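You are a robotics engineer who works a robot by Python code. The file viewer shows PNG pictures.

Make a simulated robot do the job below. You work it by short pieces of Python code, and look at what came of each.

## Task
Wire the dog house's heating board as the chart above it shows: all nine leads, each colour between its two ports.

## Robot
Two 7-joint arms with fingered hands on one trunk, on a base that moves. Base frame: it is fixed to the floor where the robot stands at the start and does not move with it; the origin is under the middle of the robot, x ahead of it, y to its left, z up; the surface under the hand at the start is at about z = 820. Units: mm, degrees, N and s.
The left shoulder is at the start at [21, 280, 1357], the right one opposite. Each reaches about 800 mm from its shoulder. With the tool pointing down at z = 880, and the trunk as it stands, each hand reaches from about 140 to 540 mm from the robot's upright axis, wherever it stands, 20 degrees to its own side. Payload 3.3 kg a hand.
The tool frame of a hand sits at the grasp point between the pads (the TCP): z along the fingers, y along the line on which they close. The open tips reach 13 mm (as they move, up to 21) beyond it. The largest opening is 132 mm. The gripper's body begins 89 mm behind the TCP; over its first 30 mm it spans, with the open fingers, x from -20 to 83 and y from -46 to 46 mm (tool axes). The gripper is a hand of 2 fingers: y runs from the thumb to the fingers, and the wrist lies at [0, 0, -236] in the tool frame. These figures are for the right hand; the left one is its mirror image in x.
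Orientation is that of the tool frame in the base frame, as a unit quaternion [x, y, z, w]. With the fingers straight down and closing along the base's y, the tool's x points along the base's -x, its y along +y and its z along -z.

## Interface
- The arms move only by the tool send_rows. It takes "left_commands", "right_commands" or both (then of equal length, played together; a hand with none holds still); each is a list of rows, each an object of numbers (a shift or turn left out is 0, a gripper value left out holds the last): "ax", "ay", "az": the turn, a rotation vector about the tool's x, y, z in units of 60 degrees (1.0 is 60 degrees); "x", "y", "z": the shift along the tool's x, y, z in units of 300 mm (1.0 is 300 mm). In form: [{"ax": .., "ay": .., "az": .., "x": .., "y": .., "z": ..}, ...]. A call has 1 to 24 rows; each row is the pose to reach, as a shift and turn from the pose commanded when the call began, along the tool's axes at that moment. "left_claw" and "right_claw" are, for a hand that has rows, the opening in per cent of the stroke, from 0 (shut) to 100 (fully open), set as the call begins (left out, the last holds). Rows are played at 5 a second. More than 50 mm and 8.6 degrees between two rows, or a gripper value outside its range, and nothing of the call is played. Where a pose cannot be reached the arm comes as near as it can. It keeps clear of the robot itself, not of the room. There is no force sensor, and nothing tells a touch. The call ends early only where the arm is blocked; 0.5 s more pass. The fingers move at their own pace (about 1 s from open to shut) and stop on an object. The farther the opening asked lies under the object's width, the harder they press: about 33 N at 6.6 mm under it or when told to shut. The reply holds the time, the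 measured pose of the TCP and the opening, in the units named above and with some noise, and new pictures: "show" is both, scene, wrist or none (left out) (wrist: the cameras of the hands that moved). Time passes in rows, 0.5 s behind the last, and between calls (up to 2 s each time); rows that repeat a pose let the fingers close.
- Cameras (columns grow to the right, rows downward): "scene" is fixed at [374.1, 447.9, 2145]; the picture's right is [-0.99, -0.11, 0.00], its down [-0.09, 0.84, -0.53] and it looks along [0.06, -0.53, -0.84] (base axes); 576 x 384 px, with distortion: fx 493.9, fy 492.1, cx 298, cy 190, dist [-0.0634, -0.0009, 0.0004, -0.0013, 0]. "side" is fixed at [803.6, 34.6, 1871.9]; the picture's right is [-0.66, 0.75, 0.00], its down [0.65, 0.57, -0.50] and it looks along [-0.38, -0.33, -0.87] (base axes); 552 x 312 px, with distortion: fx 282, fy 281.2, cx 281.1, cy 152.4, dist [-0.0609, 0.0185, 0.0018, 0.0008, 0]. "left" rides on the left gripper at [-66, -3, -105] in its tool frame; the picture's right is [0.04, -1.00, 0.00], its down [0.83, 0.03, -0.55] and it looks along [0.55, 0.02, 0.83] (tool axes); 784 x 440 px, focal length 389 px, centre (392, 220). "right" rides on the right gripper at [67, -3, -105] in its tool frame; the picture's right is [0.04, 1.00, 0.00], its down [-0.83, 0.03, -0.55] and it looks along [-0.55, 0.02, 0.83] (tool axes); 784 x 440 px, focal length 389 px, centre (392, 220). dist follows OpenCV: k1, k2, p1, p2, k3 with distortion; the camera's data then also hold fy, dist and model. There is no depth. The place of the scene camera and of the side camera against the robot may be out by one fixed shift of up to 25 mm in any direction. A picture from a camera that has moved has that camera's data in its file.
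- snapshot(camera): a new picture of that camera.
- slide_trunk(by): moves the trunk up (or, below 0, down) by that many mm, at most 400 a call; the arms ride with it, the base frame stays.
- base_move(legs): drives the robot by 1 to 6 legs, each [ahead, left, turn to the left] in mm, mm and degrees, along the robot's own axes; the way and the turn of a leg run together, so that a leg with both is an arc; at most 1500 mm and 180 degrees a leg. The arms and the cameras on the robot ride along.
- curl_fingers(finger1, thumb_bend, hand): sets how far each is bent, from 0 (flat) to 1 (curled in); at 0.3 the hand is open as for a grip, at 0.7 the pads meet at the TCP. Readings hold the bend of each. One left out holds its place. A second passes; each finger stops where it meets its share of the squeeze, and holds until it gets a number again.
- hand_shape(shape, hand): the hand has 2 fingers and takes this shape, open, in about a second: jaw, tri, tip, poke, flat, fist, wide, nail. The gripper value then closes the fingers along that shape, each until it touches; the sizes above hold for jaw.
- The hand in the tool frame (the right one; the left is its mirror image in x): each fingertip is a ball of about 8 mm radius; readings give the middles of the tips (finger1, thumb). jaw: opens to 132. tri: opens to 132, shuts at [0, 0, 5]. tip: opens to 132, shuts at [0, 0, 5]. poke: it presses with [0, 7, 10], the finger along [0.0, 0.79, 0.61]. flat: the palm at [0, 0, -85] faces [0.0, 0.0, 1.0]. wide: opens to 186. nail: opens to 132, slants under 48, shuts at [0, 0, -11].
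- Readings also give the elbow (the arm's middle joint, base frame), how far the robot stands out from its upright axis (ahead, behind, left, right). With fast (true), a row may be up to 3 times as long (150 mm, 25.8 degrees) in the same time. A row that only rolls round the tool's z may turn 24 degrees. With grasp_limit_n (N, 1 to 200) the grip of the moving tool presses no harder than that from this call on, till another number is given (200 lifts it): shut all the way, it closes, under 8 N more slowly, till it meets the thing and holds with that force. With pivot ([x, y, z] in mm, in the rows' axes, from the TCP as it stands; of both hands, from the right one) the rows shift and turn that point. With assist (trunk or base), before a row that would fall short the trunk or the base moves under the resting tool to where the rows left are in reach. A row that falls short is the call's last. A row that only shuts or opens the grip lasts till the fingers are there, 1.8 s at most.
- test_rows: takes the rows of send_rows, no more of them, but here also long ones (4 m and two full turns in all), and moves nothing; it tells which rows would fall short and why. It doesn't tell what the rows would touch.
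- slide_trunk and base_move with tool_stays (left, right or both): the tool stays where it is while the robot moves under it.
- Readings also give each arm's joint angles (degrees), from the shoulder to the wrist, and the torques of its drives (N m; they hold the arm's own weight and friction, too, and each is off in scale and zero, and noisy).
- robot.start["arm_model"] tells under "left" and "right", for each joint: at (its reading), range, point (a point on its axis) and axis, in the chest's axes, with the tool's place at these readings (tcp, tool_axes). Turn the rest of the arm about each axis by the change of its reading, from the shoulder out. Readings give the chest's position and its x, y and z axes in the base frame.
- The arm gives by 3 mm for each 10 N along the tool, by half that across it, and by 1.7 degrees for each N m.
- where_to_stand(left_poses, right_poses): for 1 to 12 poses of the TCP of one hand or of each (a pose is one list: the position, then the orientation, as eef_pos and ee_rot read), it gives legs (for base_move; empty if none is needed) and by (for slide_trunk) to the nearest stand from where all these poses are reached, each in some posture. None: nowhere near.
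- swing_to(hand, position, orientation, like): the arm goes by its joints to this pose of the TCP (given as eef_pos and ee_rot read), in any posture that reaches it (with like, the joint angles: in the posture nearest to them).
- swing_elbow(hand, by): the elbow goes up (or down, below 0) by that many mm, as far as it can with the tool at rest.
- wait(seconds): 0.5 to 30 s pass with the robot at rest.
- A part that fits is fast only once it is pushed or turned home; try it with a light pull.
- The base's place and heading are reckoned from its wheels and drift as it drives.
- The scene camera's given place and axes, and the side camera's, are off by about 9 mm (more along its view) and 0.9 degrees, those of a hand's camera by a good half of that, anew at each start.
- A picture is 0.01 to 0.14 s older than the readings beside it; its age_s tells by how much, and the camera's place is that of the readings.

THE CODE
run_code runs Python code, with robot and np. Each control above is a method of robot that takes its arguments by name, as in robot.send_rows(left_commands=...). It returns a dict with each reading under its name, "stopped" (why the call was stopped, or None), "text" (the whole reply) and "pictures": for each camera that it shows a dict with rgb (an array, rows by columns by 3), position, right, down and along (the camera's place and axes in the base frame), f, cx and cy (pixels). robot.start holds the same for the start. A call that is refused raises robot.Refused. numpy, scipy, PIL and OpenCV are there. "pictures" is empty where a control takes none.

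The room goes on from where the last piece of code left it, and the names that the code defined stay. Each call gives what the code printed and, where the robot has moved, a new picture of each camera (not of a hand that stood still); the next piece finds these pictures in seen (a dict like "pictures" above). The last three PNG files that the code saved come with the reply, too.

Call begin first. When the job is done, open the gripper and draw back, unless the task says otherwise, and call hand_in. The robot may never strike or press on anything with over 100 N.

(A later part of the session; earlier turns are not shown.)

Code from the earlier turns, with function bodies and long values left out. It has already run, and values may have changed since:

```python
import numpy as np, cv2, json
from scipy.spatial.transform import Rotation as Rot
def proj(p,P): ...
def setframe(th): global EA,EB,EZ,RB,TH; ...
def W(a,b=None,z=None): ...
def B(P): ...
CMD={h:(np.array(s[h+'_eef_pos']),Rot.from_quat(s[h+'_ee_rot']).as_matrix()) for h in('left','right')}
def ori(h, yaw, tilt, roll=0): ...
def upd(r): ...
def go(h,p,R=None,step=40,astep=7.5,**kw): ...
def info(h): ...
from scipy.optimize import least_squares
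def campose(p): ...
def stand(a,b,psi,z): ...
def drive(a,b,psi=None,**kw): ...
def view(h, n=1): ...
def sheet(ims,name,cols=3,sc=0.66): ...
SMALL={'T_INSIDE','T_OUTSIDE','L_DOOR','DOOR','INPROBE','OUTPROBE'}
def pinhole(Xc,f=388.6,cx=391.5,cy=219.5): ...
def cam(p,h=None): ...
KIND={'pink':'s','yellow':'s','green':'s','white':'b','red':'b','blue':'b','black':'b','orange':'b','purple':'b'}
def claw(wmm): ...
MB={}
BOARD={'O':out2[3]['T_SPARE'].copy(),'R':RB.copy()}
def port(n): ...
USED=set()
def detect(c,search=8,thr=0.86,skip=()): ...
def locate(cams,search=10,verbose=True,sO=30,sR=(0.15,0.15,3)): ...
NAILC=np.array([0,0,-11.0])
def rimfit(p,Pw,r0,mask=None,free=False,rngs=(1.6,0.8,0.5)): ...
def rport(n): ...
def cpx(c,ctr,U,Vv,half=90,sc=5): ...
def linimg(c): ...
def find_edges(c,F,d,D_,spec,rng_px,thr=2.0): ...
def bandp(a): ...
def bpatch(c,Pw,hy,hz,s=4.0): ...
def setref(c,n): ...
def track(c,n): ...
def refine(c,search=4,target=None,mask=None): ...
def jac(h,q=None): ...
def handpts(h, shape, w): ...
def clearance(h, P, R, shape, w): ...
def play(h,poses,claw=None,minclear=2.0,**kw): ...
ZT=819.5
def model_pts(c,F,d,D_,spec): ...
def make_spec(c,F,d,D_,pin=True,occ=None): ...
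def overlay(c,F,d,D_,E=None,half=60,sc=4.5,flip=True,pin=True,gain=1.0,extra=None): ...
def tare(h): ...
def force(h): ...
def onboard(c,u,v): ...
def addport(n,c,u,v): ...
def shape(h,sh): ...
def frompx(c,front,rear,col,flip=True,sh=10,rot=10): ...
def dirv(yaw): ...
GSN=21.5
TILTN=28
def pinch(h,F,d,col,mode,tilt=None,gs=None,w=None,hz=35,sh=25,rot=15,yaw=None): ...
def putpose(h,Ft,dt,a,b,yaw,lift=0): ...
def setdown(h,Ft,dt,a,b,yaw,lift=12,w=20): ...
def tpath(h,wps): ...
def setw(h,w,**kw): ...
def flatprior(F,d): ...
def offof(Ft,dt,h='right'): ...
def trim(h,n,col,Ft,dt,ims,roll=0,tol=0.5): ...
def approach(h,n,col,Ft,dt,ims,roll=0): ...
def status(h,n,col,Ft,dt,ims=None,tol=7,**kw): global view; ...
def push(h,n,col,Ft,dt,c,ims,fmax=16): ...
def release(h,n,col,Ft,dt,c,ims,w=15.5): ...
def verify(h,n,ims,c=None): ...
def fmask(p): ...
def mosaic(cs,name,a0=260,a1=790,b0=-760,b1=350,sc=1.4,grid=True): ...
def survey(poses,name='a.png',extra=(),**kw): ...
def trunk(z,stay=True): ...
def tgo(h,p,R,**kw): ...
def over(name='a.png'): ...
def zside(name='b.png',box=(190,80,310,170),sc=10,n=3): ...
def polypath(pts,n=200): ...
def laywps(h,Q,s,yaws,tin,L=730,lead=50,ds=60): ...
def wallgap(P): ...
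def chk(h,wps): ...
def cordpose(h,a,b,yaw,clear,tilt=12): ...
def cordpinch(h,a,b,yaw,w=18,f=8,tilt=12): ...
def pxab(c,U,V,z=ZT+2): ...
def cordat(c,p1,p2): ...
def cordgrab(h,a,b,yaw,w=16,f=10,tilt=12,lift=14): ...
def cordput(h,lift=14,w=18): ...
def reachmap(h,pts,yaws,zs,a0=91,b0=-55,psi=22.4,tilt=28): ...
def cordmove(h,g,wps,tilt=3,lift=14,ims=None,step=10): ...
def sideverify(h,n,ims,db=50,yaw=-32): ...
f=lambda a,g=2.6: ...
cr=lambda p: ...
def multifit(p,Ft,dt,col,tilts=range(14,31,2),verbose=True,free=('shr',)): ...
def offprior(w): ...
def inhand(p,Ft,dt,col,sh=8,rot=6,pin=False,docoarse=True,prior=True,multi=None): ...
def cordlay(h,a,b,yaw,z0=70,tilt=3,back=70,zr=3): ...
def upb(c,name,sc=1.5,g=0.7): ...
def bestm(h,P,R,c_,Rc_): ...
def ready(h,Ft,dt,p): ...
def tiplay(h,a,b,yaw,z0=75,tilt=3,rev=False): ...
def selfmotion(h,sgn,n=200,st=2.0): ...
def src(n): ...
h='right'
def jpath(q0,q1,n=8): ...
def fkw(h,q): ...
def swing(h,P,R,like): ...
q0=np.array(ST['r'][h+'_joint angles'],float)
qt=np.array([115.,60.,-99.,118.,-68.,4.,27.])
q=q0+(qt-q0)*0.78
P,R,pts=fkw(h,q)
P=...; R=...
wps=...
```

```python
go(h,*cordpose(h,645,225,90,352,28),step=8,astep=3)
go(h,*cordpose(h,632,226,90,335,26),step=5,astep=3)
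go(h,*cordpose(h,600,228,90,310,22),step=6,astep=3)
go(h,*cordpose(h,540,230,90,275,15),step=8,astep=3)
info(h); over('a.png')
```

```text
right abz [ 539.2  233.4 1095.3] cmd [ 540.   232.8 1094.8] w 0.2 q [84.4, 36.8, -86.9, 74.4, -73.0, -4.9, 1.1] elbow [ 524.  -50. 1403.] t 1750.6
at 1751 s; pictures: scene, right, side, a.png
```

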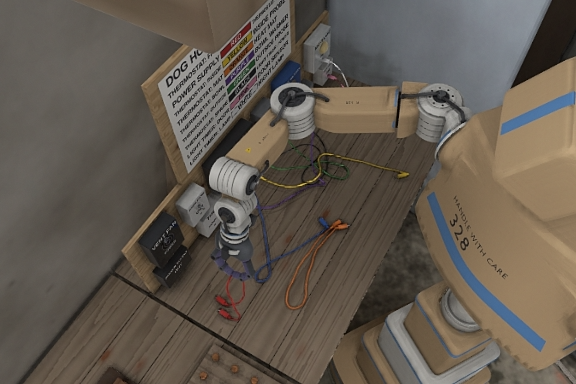

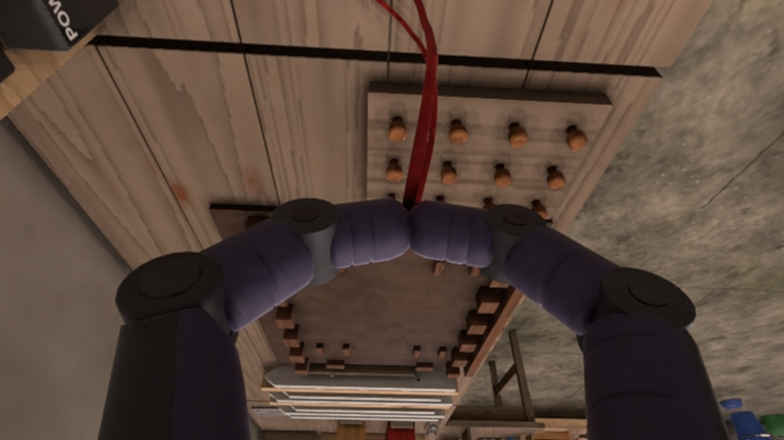

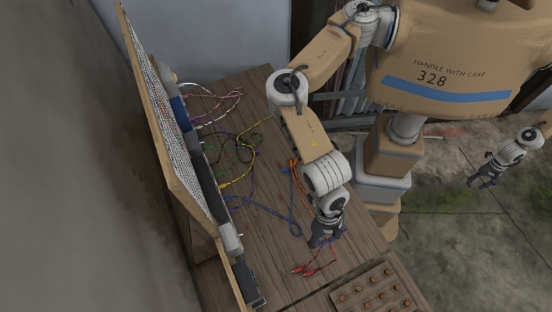

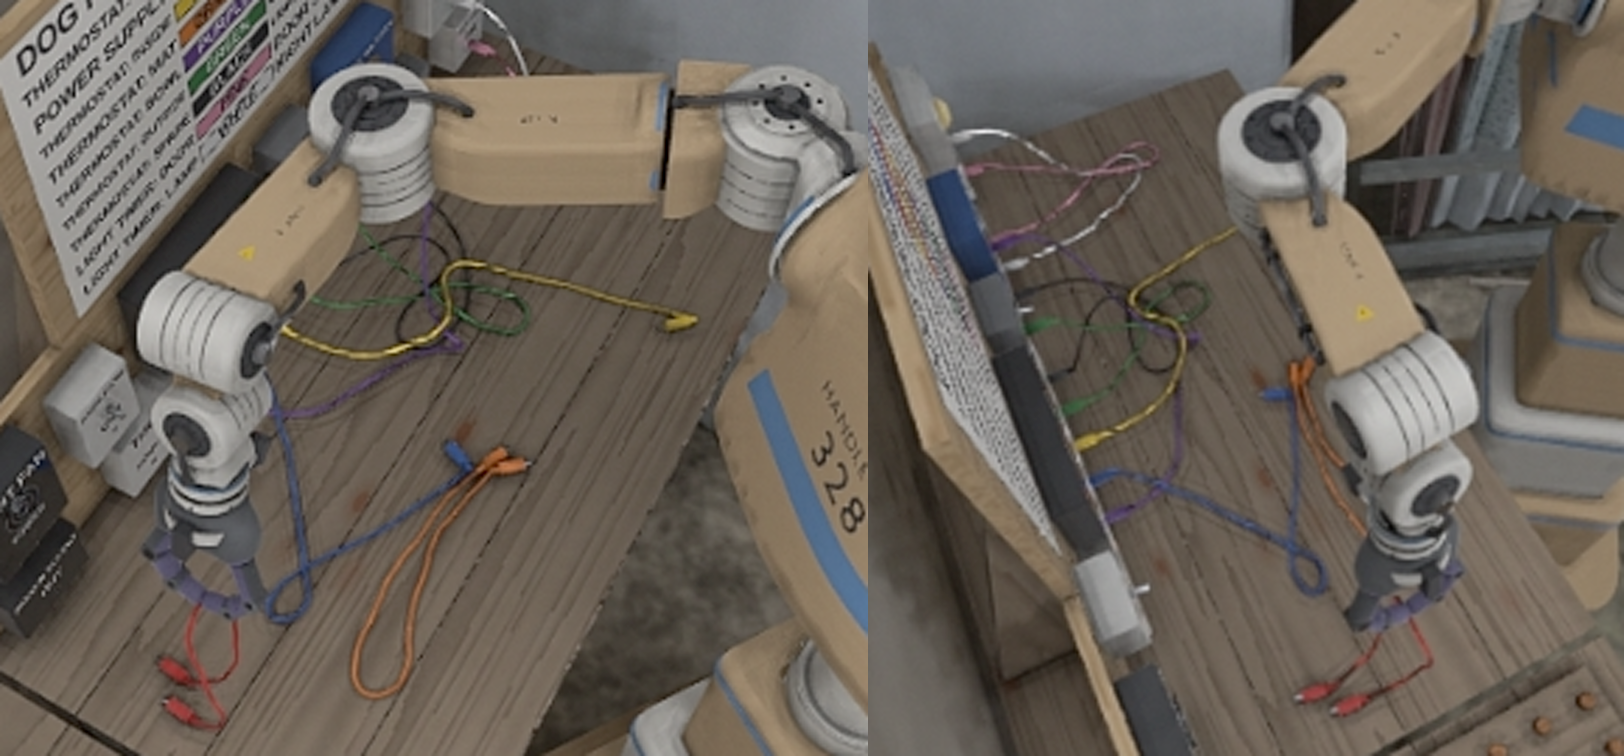

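```python
go(h,*cordpose(h,440,228,90,195,10),step=9,astep=3)
go(h,*cordpose(h,365,228,90,95,6),step=9,astep=3)
info(h); over('a.png')
```

```text
right abz [365.3 229.2 916.1] cmd [365.  229.1 914. ] w 0.2 q [64.3, 13.3, -96.3, 67.6, -62.4, -20.2, 15.0] elbow [ 439.   24. 1293.] t 1758.5
at 1758 s; pictures: scene, right, side, a.png
```

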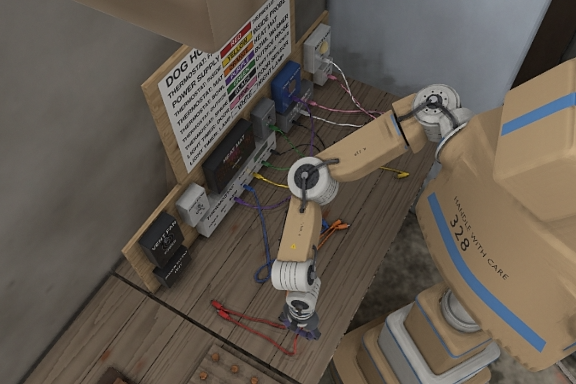

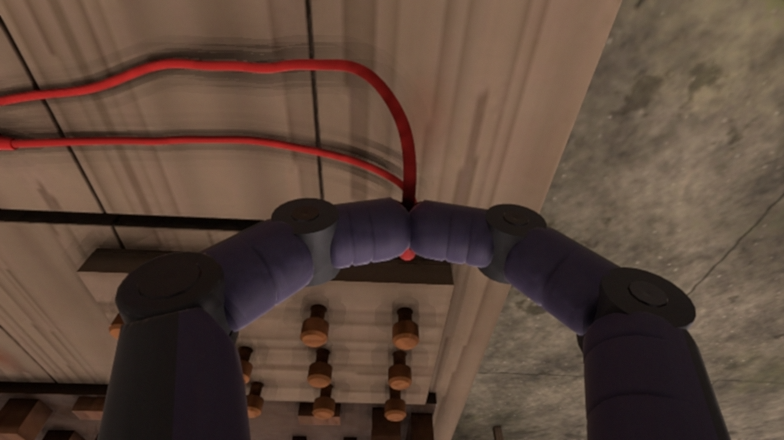

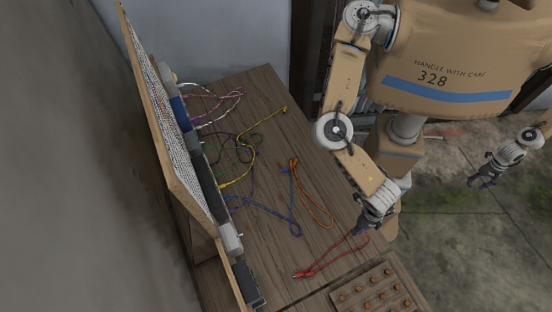

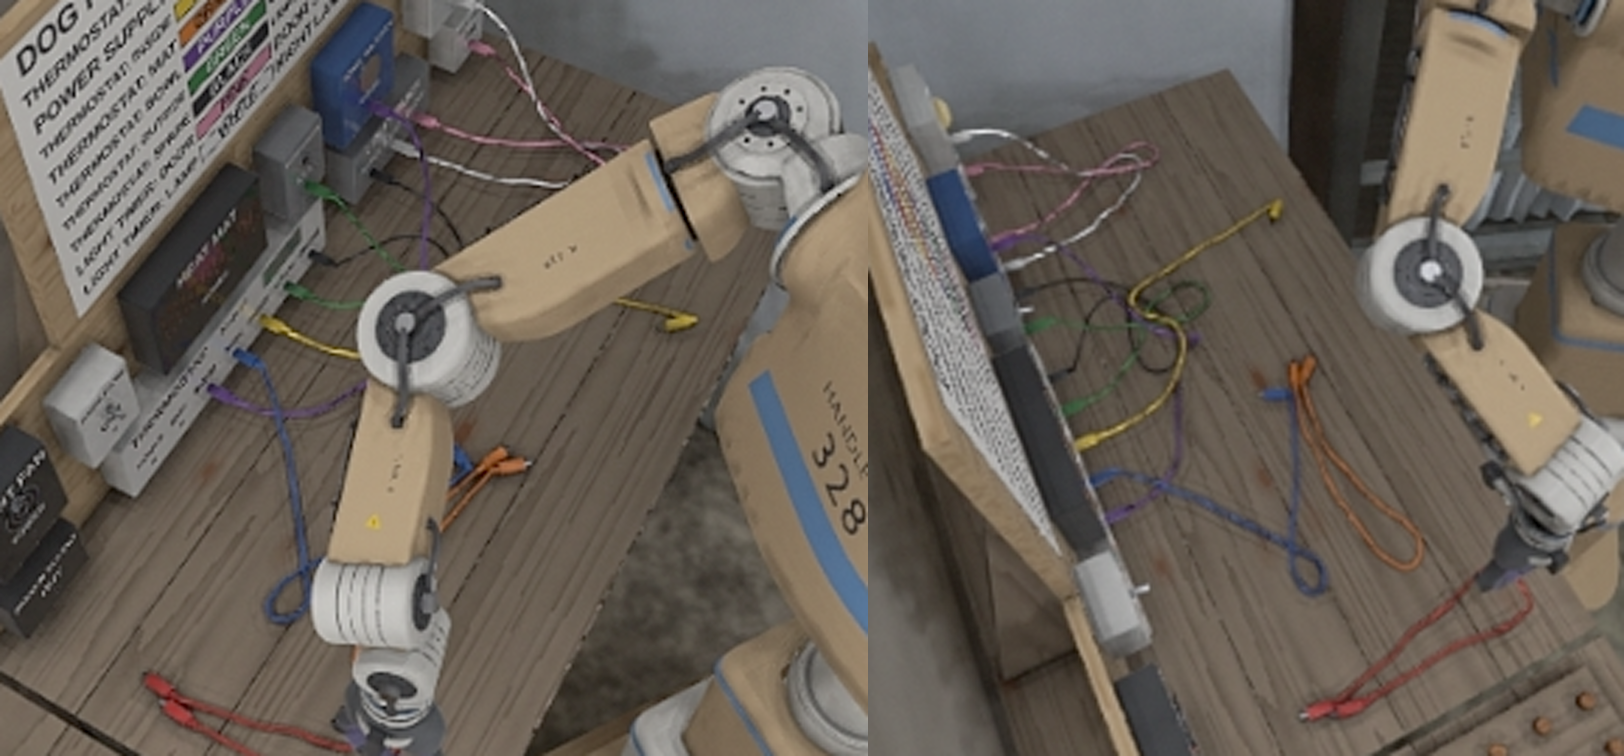

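```python
go(h,*cordpose(h,335,226,90,45,4),step=7,astep=3)
go(h,*cordpose(h,325,226,90,12,3),step=6,astep=3)
play(h,[CMD[h]]*4,claw=claw(24)); go(h,CMD[h][0]+EZ*70,step=10)
info(h); over('a.png')
```

```text
right abz [326.5 226.8 902.6] cmd [325.  226.6 900.8] w 23.5 q [62.2, 6.5, -97.2, 63.1, -64.1, -21.2, 18.0] elbow [ 411.   37. 1286.] t 1766.0
at 1766 s; pictures: scene, right, side, a.png
```

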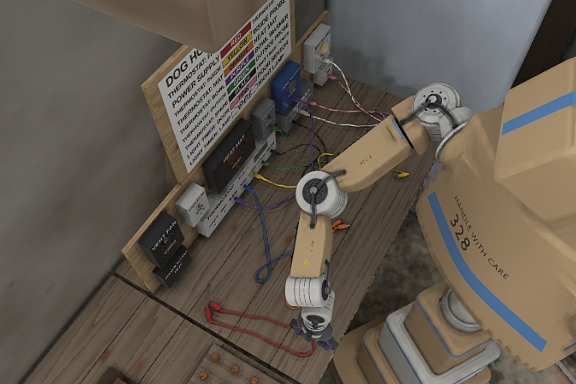

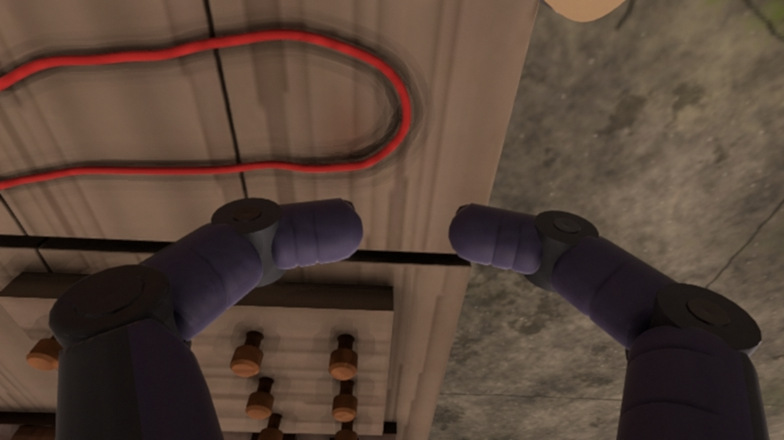

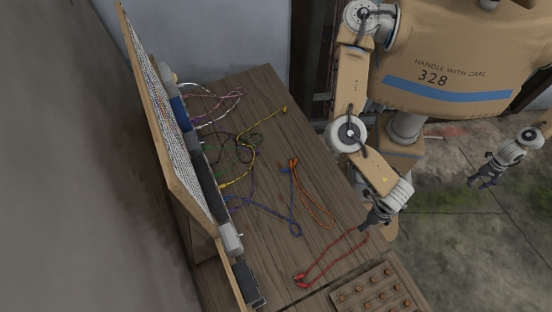

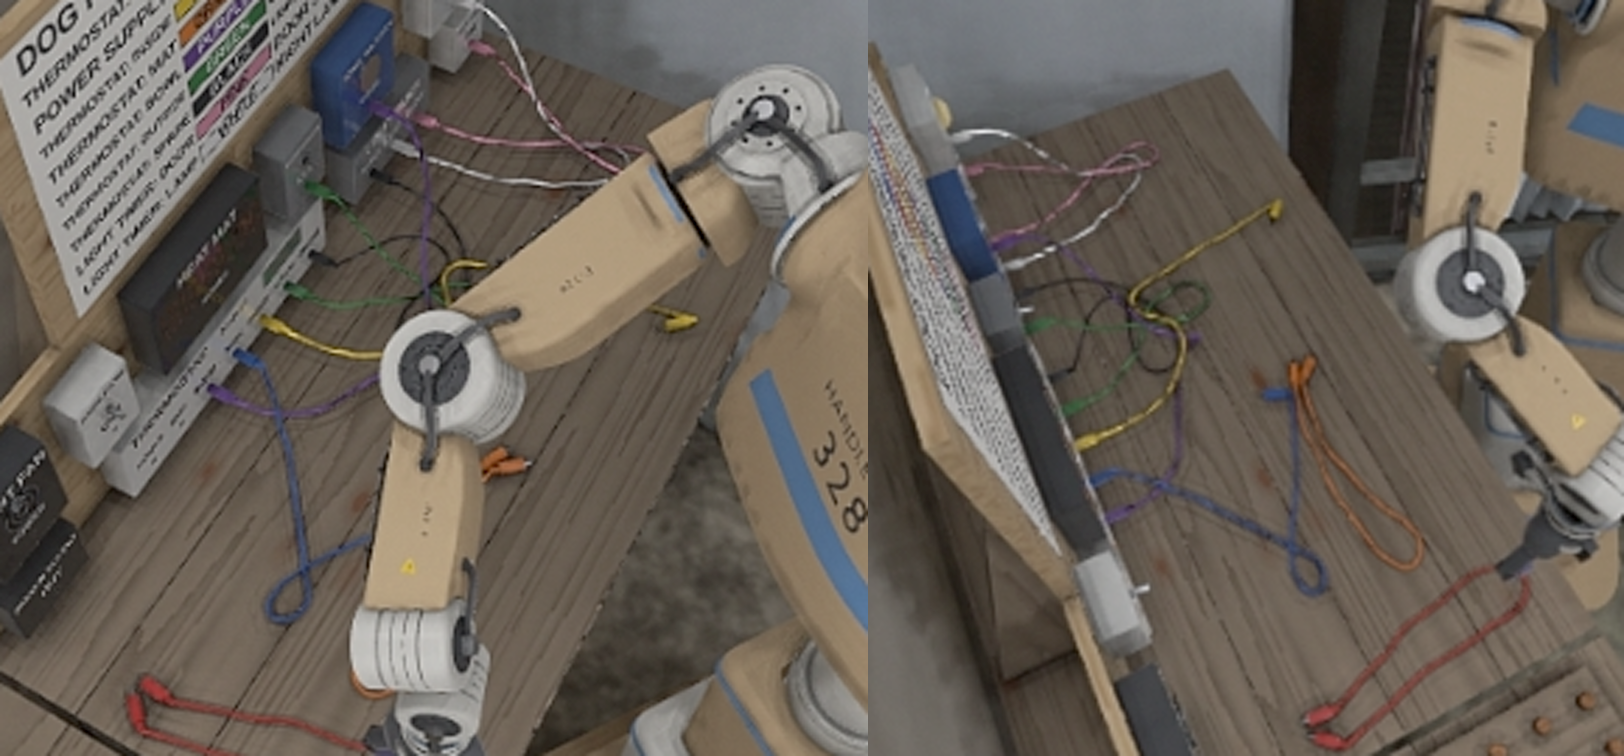

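```python
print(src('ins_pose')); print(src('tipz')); print(NAILC,TILTN,GSN)
tests={'pick0':(W(595,260,ZT+8),ori(h,5,28)),'pick-40':(W(595,280,ZT+8),ori(h,-40,28)),'pick up':(W(595,260,ZT+60),ori(h,5,28)),
 'TPOW':(W(735,56,875),ori(h,0,28)),'TPOW0':(W(685,56,884),ori(h,0,28)),'PSU':(W(735,231,875),ori(h,0,28)),'PSU0':(W(685,231,884),ori(h,0,28)),'VENT':(W(735,224,995),ori(h,0,28)),'svPSU':(W(688,181,898),ori(h,32,25))}
for st_ in [(100,-20,55,1400),(105,-15,64,1400),(105,-15,64,1350),(105,-15,64,1440),(100,-20,55,1340)]:
    print(st_,{k:round(bestm(h,P,R,*stand(*st_))) for k,(P,R) in tests.items()})
```

```text
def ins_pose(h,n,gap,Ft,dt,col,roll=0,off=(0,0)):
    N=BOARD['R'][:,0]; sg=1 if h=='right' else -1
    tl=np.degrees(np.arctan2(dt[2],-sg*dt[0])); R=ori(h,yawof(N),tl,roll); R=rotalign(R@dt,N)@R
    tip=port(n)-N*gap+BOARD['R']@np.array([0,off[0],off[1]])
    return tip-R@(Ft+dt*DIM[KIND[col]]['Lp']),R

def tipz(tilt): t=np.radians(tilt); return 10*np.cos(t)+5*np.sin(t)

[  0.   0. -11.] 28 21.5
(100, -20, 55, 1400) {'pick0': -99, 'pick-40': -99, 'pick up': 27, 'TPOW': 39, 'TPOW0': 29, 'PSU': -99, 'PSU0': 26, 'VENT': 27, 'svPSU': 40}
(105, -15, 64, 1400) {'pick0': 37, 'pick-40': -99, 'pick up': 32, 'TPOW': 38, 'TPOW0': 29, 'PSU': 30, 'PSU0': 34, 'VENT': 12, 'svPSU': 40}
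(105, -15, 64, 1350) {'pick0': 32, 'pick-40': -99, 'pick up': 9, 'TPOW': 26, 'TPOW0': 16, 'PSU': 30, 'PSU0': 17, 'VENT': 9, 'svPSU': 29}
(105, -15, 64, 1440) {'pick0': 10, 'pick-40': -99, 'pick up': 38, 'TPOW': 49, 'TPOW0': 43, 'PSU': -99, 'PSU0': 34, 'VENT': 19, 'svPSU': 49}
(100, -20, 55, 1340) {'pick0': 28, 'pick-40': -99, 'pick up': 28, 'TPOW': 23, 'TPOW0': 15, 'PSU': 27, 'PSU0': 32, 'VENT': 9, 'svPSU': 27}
at 1766 s; pictures: none, as the robot has not moved
```

```python
chk(h,[(W(360,200,1000),ori(h,70,12)),(W(450,130,1010),ori(h,20,20))])
tgo(h,W(360,200,1000),ori(h,70,12)); tgo(h,W(450,130,1010),ori(h,20,20))
drive(18,-23,64); drive(105,-15); trunk(1400); info(h)
```

```text
[ 360.  200. 1000.] e 0.0 m 8 [ 70.  24. -92.  99. -75. -30.  56.] elbow [ 477.   -2. 1331.] wall 777 893
[ 450.  130. 1010.] e 0.0 m 5 [  81.   29. -110.  109.  -78.  -34.  117.] elbow [ 500.  -16. 1376.] wall 769 851
every row is in reach
base [ 16. -23.] 63.8 [409.0, 310.0, 568.0, 454.0]
base [109. -13.] 64.2 [410.0, 295.0, 567.0, 455.0]
chest z 1402.0
right abz [ 512.8  202.8 1011.2] cmd [ 512.8  202.8 1011.2] w 23.5 q [89.5, 27.0, -116.2, 114.4, -77.0, -28.6, 123.8] elbow [ 587.   77. 1390.] t 1772.7
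at 1773 s; pictures: scene, right, left, side
```

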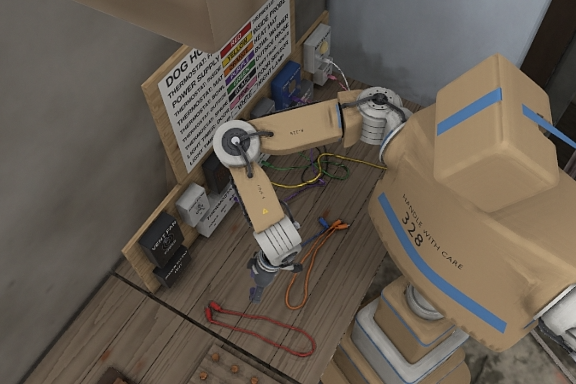

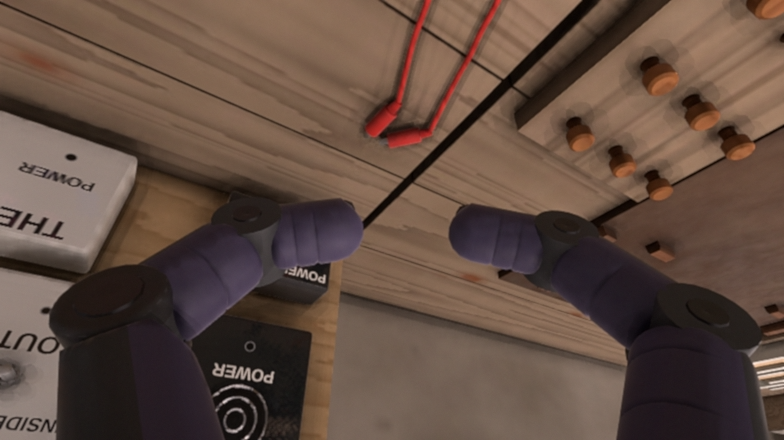

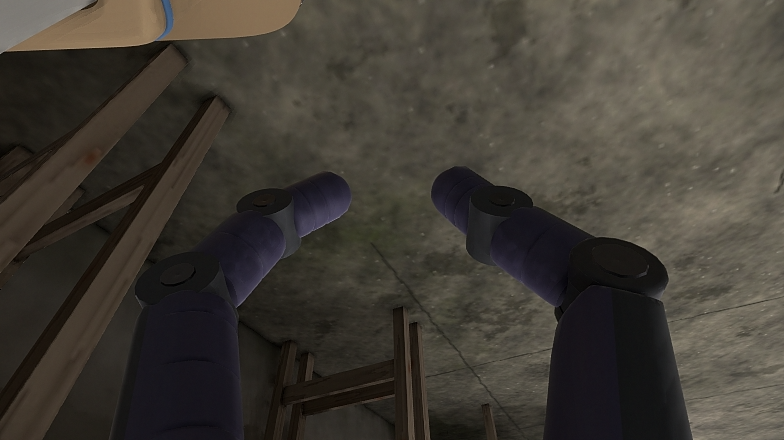

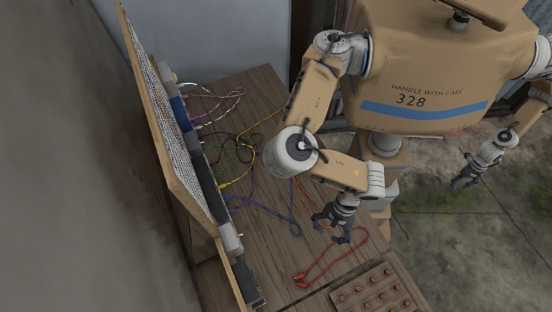

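```python
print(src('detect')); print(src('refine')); print({k:np.round(v,1).tolist() for k,v in MB.items()},USED)
poses=[(W(600,130,985),ori(h,5,32)),(W(625,60,950),ori(h,0,32)),(W(630,170,950),ori(h,12,32))]
chk(h,poses)
```

```text
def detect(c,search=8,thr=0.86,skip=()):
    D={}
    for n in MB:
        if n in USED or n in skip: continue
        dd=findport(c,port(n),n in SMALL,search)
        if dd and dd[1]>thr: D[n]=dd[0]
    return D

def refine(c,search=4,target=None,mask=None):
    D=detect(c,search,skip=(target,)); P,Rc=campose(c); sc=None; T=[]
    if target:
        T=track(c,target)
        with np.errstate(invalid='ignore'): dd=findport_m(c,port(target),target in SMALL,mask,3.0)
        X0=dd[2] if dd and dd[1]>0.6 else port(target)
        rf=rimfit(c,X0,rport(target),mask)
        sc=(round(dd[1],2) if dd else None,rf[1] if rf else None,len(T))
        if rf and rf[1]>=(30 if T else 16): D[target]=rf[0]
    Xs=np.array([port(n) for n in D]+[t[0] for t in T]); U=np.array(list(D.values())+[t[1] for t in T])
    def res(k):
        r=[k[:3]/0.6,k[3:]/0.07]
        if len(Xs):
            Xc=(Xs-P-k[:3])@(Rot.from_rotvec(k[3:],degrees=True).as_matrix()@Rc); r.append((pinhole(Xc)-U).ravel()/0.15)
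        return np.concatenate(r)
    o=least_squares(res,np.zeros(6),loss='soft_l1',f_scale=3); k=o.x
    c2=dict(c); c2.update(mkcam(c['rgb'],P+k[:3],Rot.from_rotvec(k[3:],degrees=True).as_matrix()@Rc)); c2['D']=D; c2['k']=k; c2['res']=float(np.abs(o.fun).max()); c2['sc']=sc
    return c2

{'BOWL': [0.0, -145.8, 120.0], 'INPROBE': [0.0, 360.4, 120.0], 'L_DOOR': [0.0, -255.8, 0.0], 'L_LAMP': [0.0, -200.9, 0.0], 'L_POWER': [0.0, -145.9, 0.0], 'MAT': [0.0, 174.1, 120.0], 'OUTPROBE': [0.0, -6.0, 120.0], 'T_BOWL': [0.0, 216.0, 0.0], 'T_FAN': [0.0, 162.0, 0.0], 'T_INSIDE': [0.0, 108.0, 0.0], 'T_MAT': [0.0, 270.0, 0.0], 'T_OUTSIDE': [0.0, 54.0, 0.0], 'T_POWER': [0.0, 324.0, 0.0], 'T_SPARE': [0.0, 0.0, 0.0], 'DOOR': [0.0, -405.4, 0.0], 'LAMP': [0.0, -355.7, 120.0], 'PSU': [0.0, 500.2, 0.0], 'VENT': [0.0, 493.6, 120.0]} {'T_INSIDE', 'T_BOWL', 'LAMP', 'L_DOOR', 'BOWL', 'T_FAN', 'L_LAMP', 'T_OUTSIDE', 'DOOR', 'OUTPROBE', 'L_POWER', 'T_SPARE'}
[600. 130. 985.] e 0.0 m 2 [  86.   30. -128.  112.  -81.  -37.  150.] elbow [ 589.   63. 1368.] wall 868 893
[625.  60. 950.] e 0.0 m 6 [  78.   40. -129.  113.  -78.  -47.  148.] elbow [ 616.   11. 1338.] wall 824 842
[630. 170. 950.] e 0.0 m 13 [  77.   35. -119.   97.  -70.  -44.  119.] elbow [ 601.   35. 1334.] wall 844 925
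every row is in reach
at 1773 s; pictures: scene, side
```

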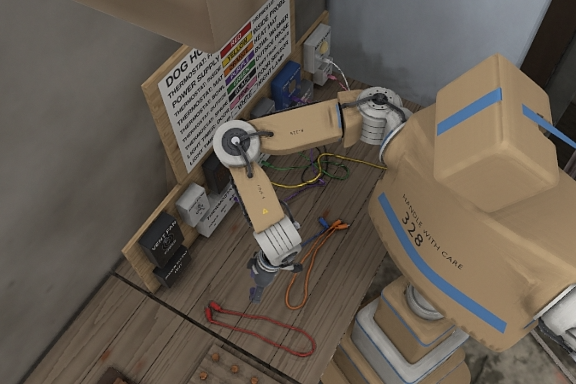

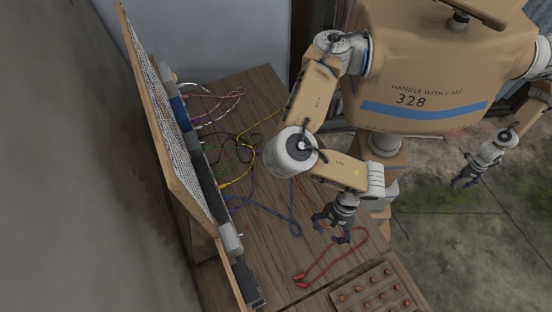

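```python
poses=[(W(610,150,945),ori(h,8,30)),(W(625,70,935),ori(h,5,30)),(W(640,190,935),ori(h,10,30))]
cs=[]
for i,(P,R) in enumerate(poses):
    if tgo(h,P,R) is None: continue
    if not cs: shape(h,'wide')
    cs.append(cam(view(h,2)))
Ds=locate(cs,search=16,sR=(0.05,0.05,0.5)); print([list(D) for D in Ds])
Ds=locate(cs,search=4,sR=(0.05,0.05,0.3)); print([list(D) for D in Ds])
ims=[]
for c in cs:
    a=c['rgb'].copy()
    for n in MB:
        if n not in USED:
            u=proj(c,port(n)); cv2.circle(a,tuple(int(round(x)) for x in u),12,(0,255,0),1)
    ims.append(a[::-1,::-1])
sheet(ims,'a.png',2,1)
```

```text
locate [4, 4, 4] shift [-0.9 -6.7 -2.4] rot [ 0.12  0.03 -0.42] max res 5.3 O [ 754.9 -275.1  862.5]
[['INPROBE', 'T_MAT', 'T_POWER', 'VENT'], ['INPROBE', 'T_MAT', 'T_POWER', 'VENT'], ['T_MAT', 'T_POWER', 'PSU', 'VENT']]
locate [5, 5, 4] shift [ 0.5 -0.  -0.3] rot [0.02 0.01 0.08] max res 6.5 O [ 755.4 -275.1  862.3]
[['INPROBE', 'T_MAT', 'T_POWER', 'PSU', 'VENT'], ['INPROBE', 'T_MAT', 'T_POWER', 'PSU', 'VENT'], ['T_MAT', 'T_POWER', 'PSU', 'VENT']]
Traceback (most recent call last):
  File "code204", line 14, in <module>
    u=proj(c,port(n)); cv2.circle(a,tuple(int(round(x)) for x in u),12,(0,255,0),1)
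                                    ~~~~~^^^^^^^^^^^^^^^^^^^^^^^^^^
  File "code204", line 14, in <genexpr>
    u=proj(c,port(n)); cv2.circle(a,tuple(int(round(x)) for x in u),12,(0,255,0),1)
                                              ~~~~~^^^
TypeError: type numpy.ndarray doesn't define __round__ method
at 1779 s; pictures: scene, right, side
```

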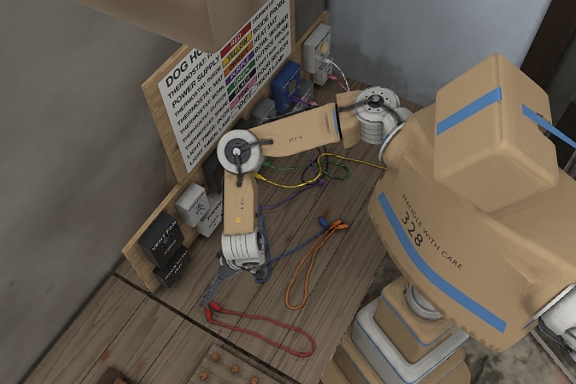

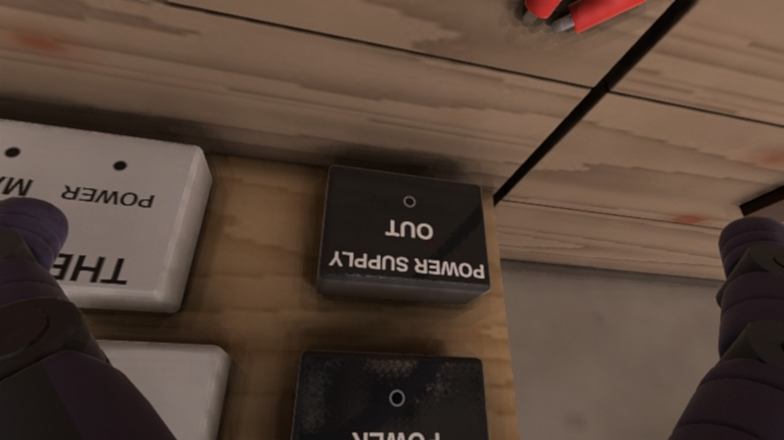

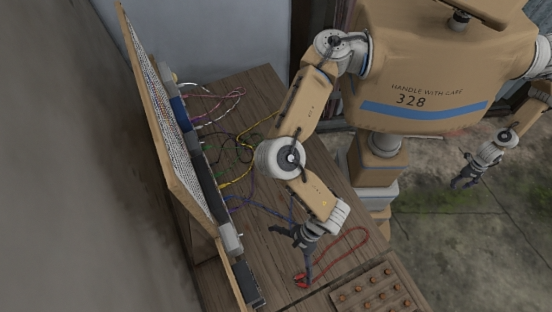

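```python
def locate2(cams,free=('PSU','VENT'),search=4,sR=(0.05,0.05,0.3),apply=True):
    Ds=[detect(c,search) for c in cams]; O0,R0=BOARD['O'].copy(),BOARD['R'].copy(); ps=[campose(c) for c in cams]; nf=len(free); N=6+6*len(cams)
    def res(x):
        O=O0+x[:3]; R=R0@Rot.from_rotvec(x[3:6],degrees=True).as_matrix(); r=[x[:3]/30,x[3:6]/np.array(sR),x[N:]/3]
        M={n:np.array(MB[n],float) for n in MB}
        for j,n in enumerate(free): M[n]=M[n]+[0,x[N+j],0]
        for i,(D,(P,Rc)) in enumerate(zip(Ds,ps)):
            k=x[6+6*i:12+6*i]; r+=[k[:3]/0.5,k[3:]/0.06]
            if D:
                Xw=O+np.array([M[n] for n in D])@R.T; Xc=(Xw-P-k[:3])@(Rot.from_rotvec(k[3:],degrees=True).as_matrix()@Rc)
                r.append((pinhole(Xc)-np.array(list(D.values()))).ravel()/0.15)
        return np.concatenate(r)
    o=least_squares(res,np.zeros(N+nf),loss='soft_l1',f_scale=3); x=o.x
    print('shift',B(x[:3]).round(1),'rot',x[3:6].round(2),'free',x[N:].round(2),'max res',np.abs(o.fun).max().round(1)); print(o.fun.round(1))
    if apply:
        BOARD['O']=O0+x[:3]; BOARD['R']=R0@Rot.from_rotvec(x[3:6],degrees=True).as_matrix()
        for j,n in enumerate(free): MB[n]=np.array(MB[n],float)+[0,x[N+j],0]
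locate2(cs)
ims=[]
for c in cs:
    a=c['rgb'].copy()
    for n in MB:
        if n not in USED:
            u=np.ravel(proj(c,port(n))); cv2.circle(a,(int(u[0]),int(u[1])),12,(0,255,0),1)
    ims.append(a[::-1,::-1])
sheet(ims,'a.png',2,1)
print({n:B(port(n)).round(1) for n in MB if n not in USED}, SMALL, KIND)
```

```text
shift [-0.6  0.4  0.2] rot [-0.02 -0.03  0.01] free [-0.75 -0.82] max res 7.5
[-0.   0.   0.  -0.4 -0.6  0.  -0.3 -0.3  1.6  1.2  1.1  0.4 -0.2 -0.1  7.5 -2.1 -0.1  0.  -3.8 -0.5 -0.3  0.5 -0.3  3.2 -0.8 -0.1 -0.4  0.1  0.7  0.   4.  -4.2 -1.
  0.6 -4.   0.1  1.8  0.7 -0.9  1.4 -0.7 -1.1 -0.7  0.2 -0.1  0.3  2.3 -0.  -3.  -0.7 -1.2 -0.2  1.   0.7]
{'INPROBE': array([758.1,  85.3, 983.7]), 'MAT': array([ 756.9, -101. ,  983.1]), 'T_MAT': array([756.5,  -4.7, 863.4]), 'T_POWER': array([756.8,  49.3, 863.5]), 'PSU': array([757.9, 224.8, 864.1]), 'VENT': array([758.9, 217.7, 984.1])} {'T_INSIDE', 'L_DOOR', 'DOOR', 'OUTPROBE', 'INPROBE', 'T_OUTSIDE'} {'pink': 's', 'yellow': 's', 'green': 's', 'white': 'b', 'red': 'b', 'blue': 'b', 'black': 'b', 'orange': 'b', 'purple': 'b'}
at 1779 s; pictures: a.png
```

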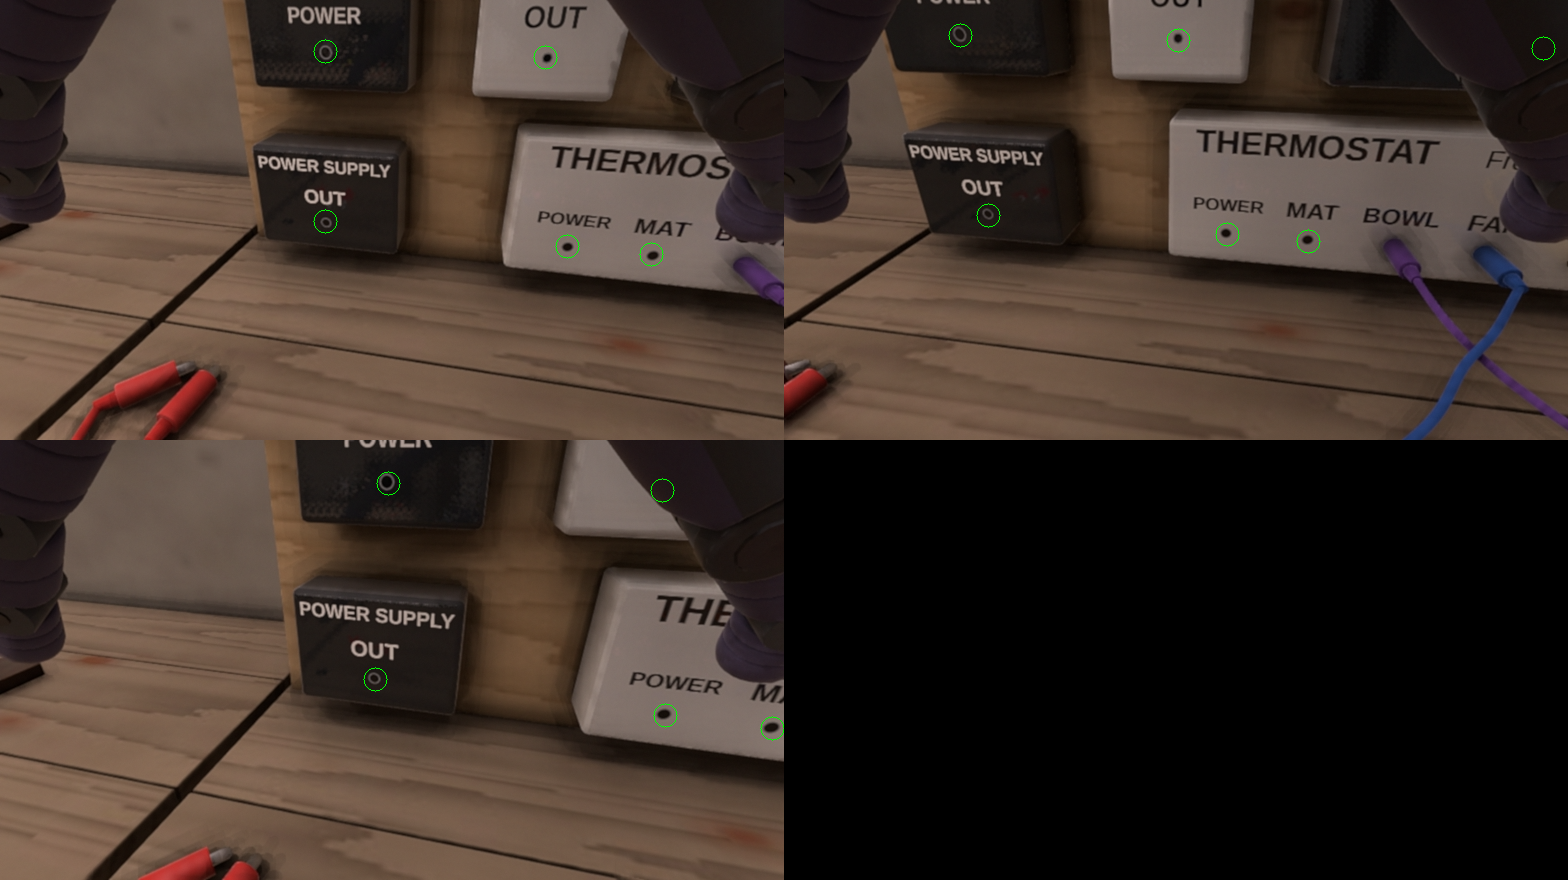

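```python
tgo(h,W(600,215,925),ori(h,8,26)); shape(h,'nail'); setw(h,24)
tgo(h,W(585,250,890),ori(h,8,24)); c=cam(view(h,3)); upb(c,'a.png',1.5,0.85); info(h)
```

```text
right abz [583.8 250.8 887.5] cmd [585. 250. 890.] w 23.5 q [70.9, 16.2, -117.6, 64.0, -60.3, -26.1, 109.5] elbow [ 536.   93. 1298.] t 1786.3
at 1786 s; pictures: scene, right, side, a.png
```

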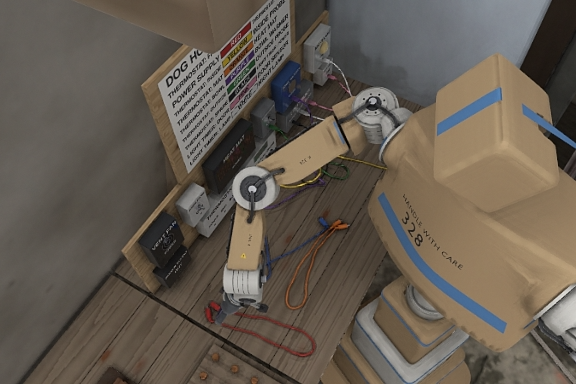

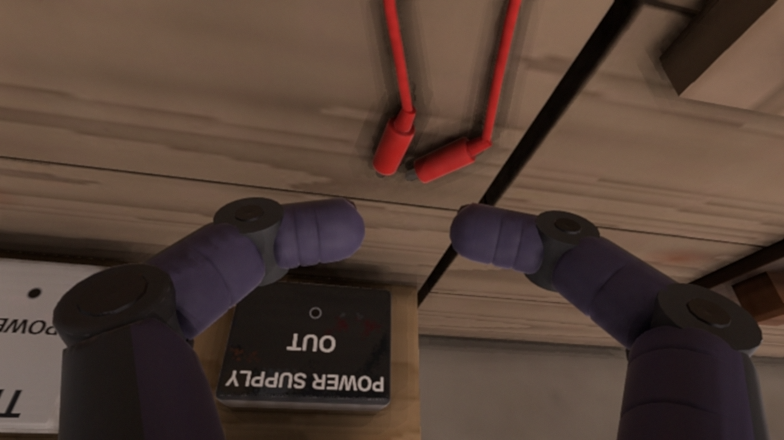

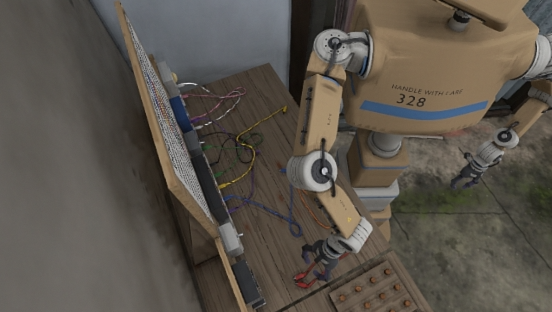

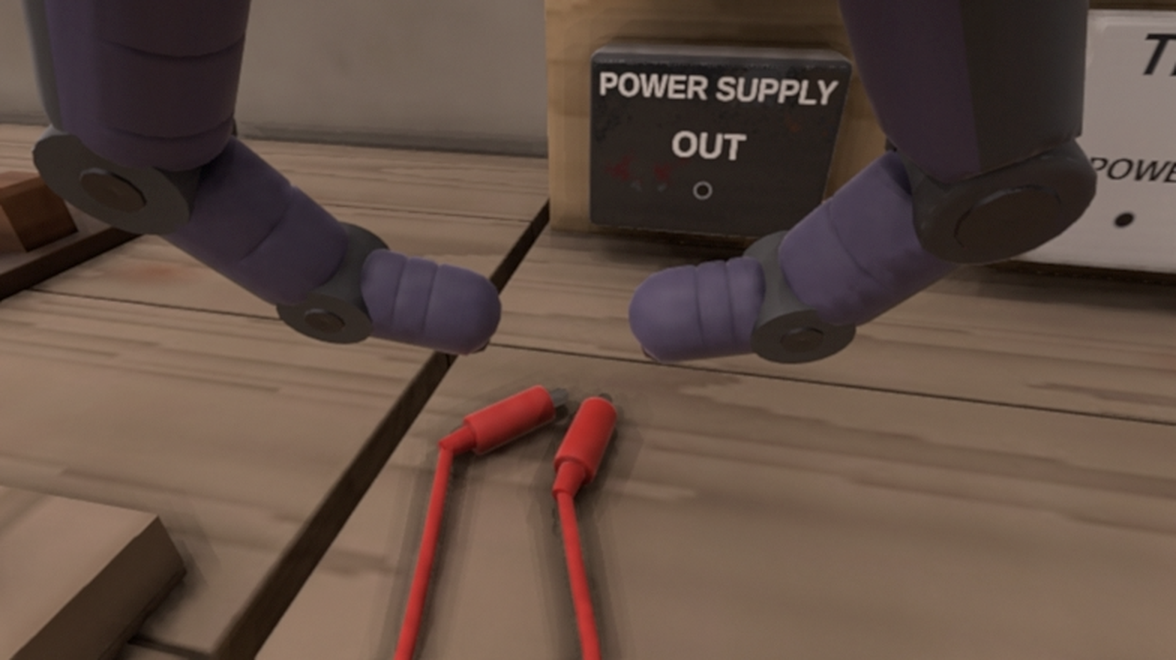

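```python
s_=4/3
F1,d1=frompx(c,(600*s_,405*s_),(575*s_,468*s_),'red'); F2,d2=frompx(c,(545*s_,400*s_),(474*s_,436*s_),'red')
print(pxab(c,565*s_,495*s_).round(0),pxab(c,578*s_,575*s_).round(0),pxab(c,590*s_,655*s_).round(0),'left',pxab(c,445*s_,450*s_).round(0),pxab(c,405*s_,655*s_).round(0))
g=cordat(c,(590*s_,655*s_),(580*s_,590*s_))
```

```text
red F [636.2 252.3 826.1] yaw -7.4 pitch 1.1 n 84 inl 67 med 0.13
red F [637.4 271.3 826.1] yaw -42.7 pitch -0.2 n 74 inl 58 med 0.22
[603. 257.] [578. 248.] [559. 242.] left [614. 298.] [551. 282.]
cord [566. 244.] 19
at 1786 s; pictures: none, as the robot has not moved
```

```python
ims=[]
c=cordgrab(h,560,242.5,19,tilt=3); ims.append(c['rgb'][::-1,::-1])
go(h,*cordpose(h,575,240,15,60,3),step=7); ims.append(view(h,1)['rgb'][::-1,::-1])
go(h,*cordpose(h,600,205,8,78,3),step=8); go(h,*cordpose(h,625,180,3,78,3),step=8); ims.append(view(h,3)['rgb'][::-1,::-1])
sheet(ims,'a.png',2,0.9); info(h)
```

```text
F [ 0. -0. -0.]
right abz [626.7 180.5 896.9] cmd [625.6 180.  896.8] w 0.0 q [73.6, 38.5, -113.5, 70.8, -54.1, -5.0, 95.5] elbow [ 610.   17. 1323.] t 1800.6
at 1801 s; pictures: scene, right, side, a.png
```

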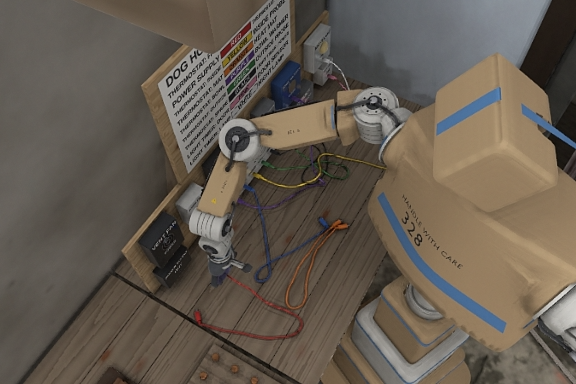

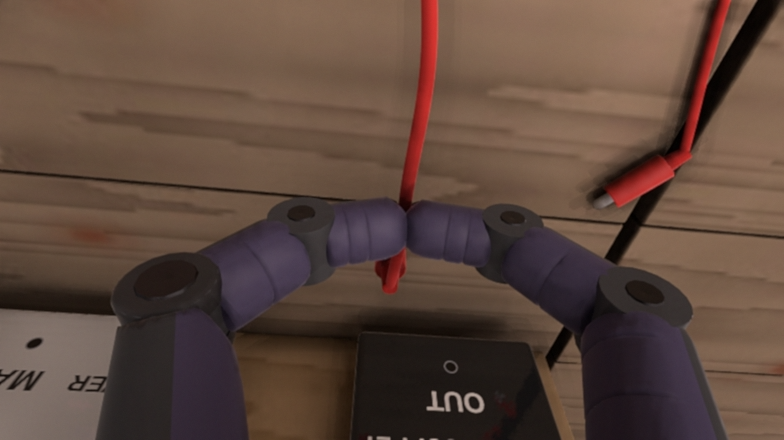

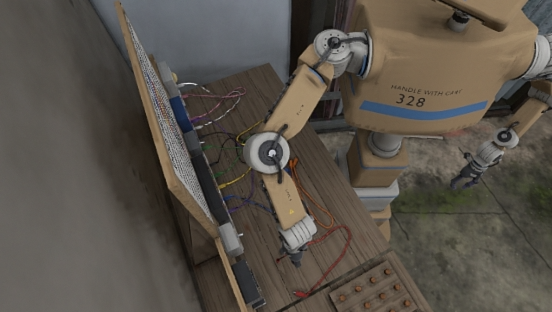

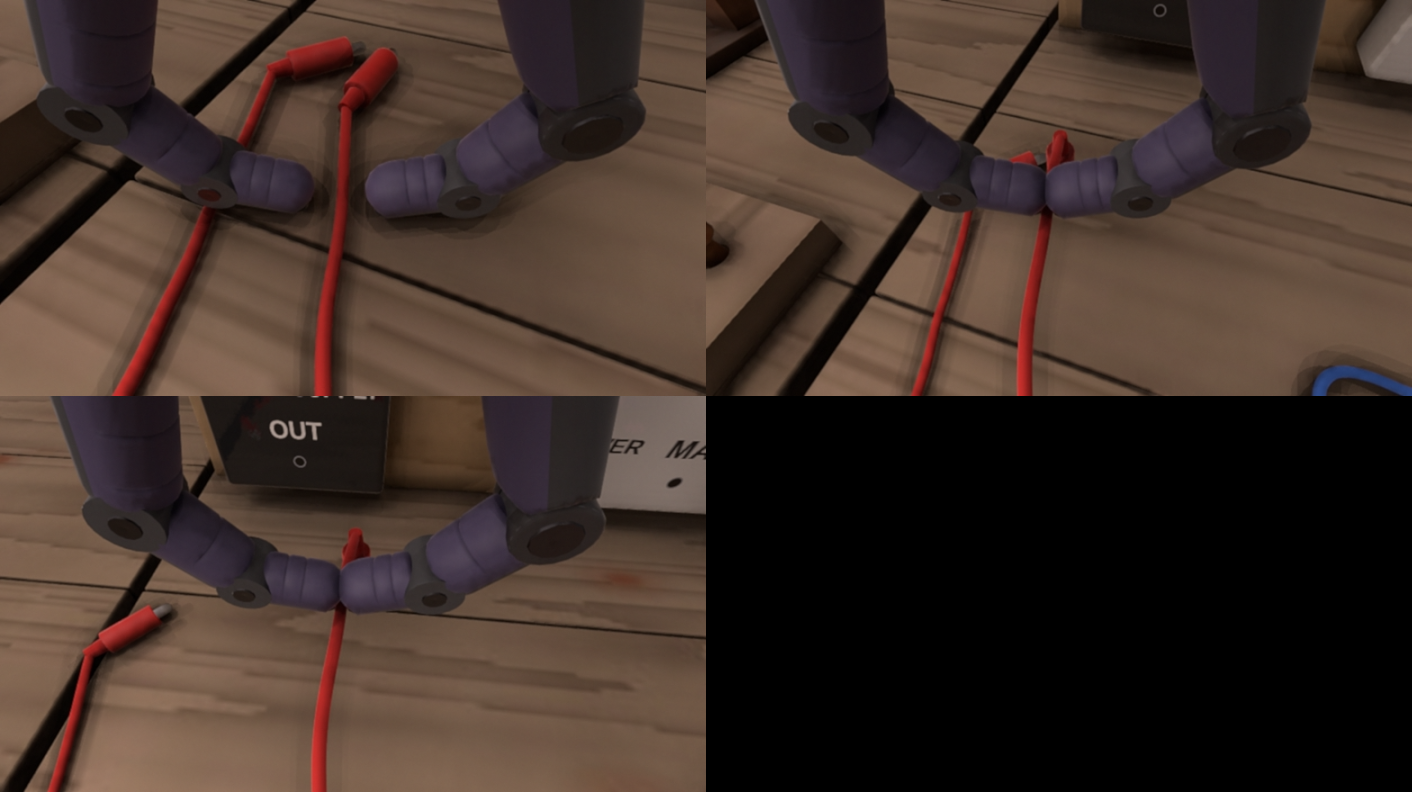

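```python
x=tiplay(h,625,180,0,z0=78)
c=view(h,1); ims=[c['rgb'][::-1,::-1]]
go(h,*cordpose(h,x[0],x[1],0,3,3),step=4); play(h,[CMD[h]]*4,claw=claw(26)); go(h,CMD[h][0]+EZ*55,step=10)
tgo(h,W(560,235,925),ori(h,10,12)); c=cam(view(h,3)); upb(c,'a.png',1.5,0.85)
```

```text
at 1815 s; pictures: scene, right, side, a.png
```

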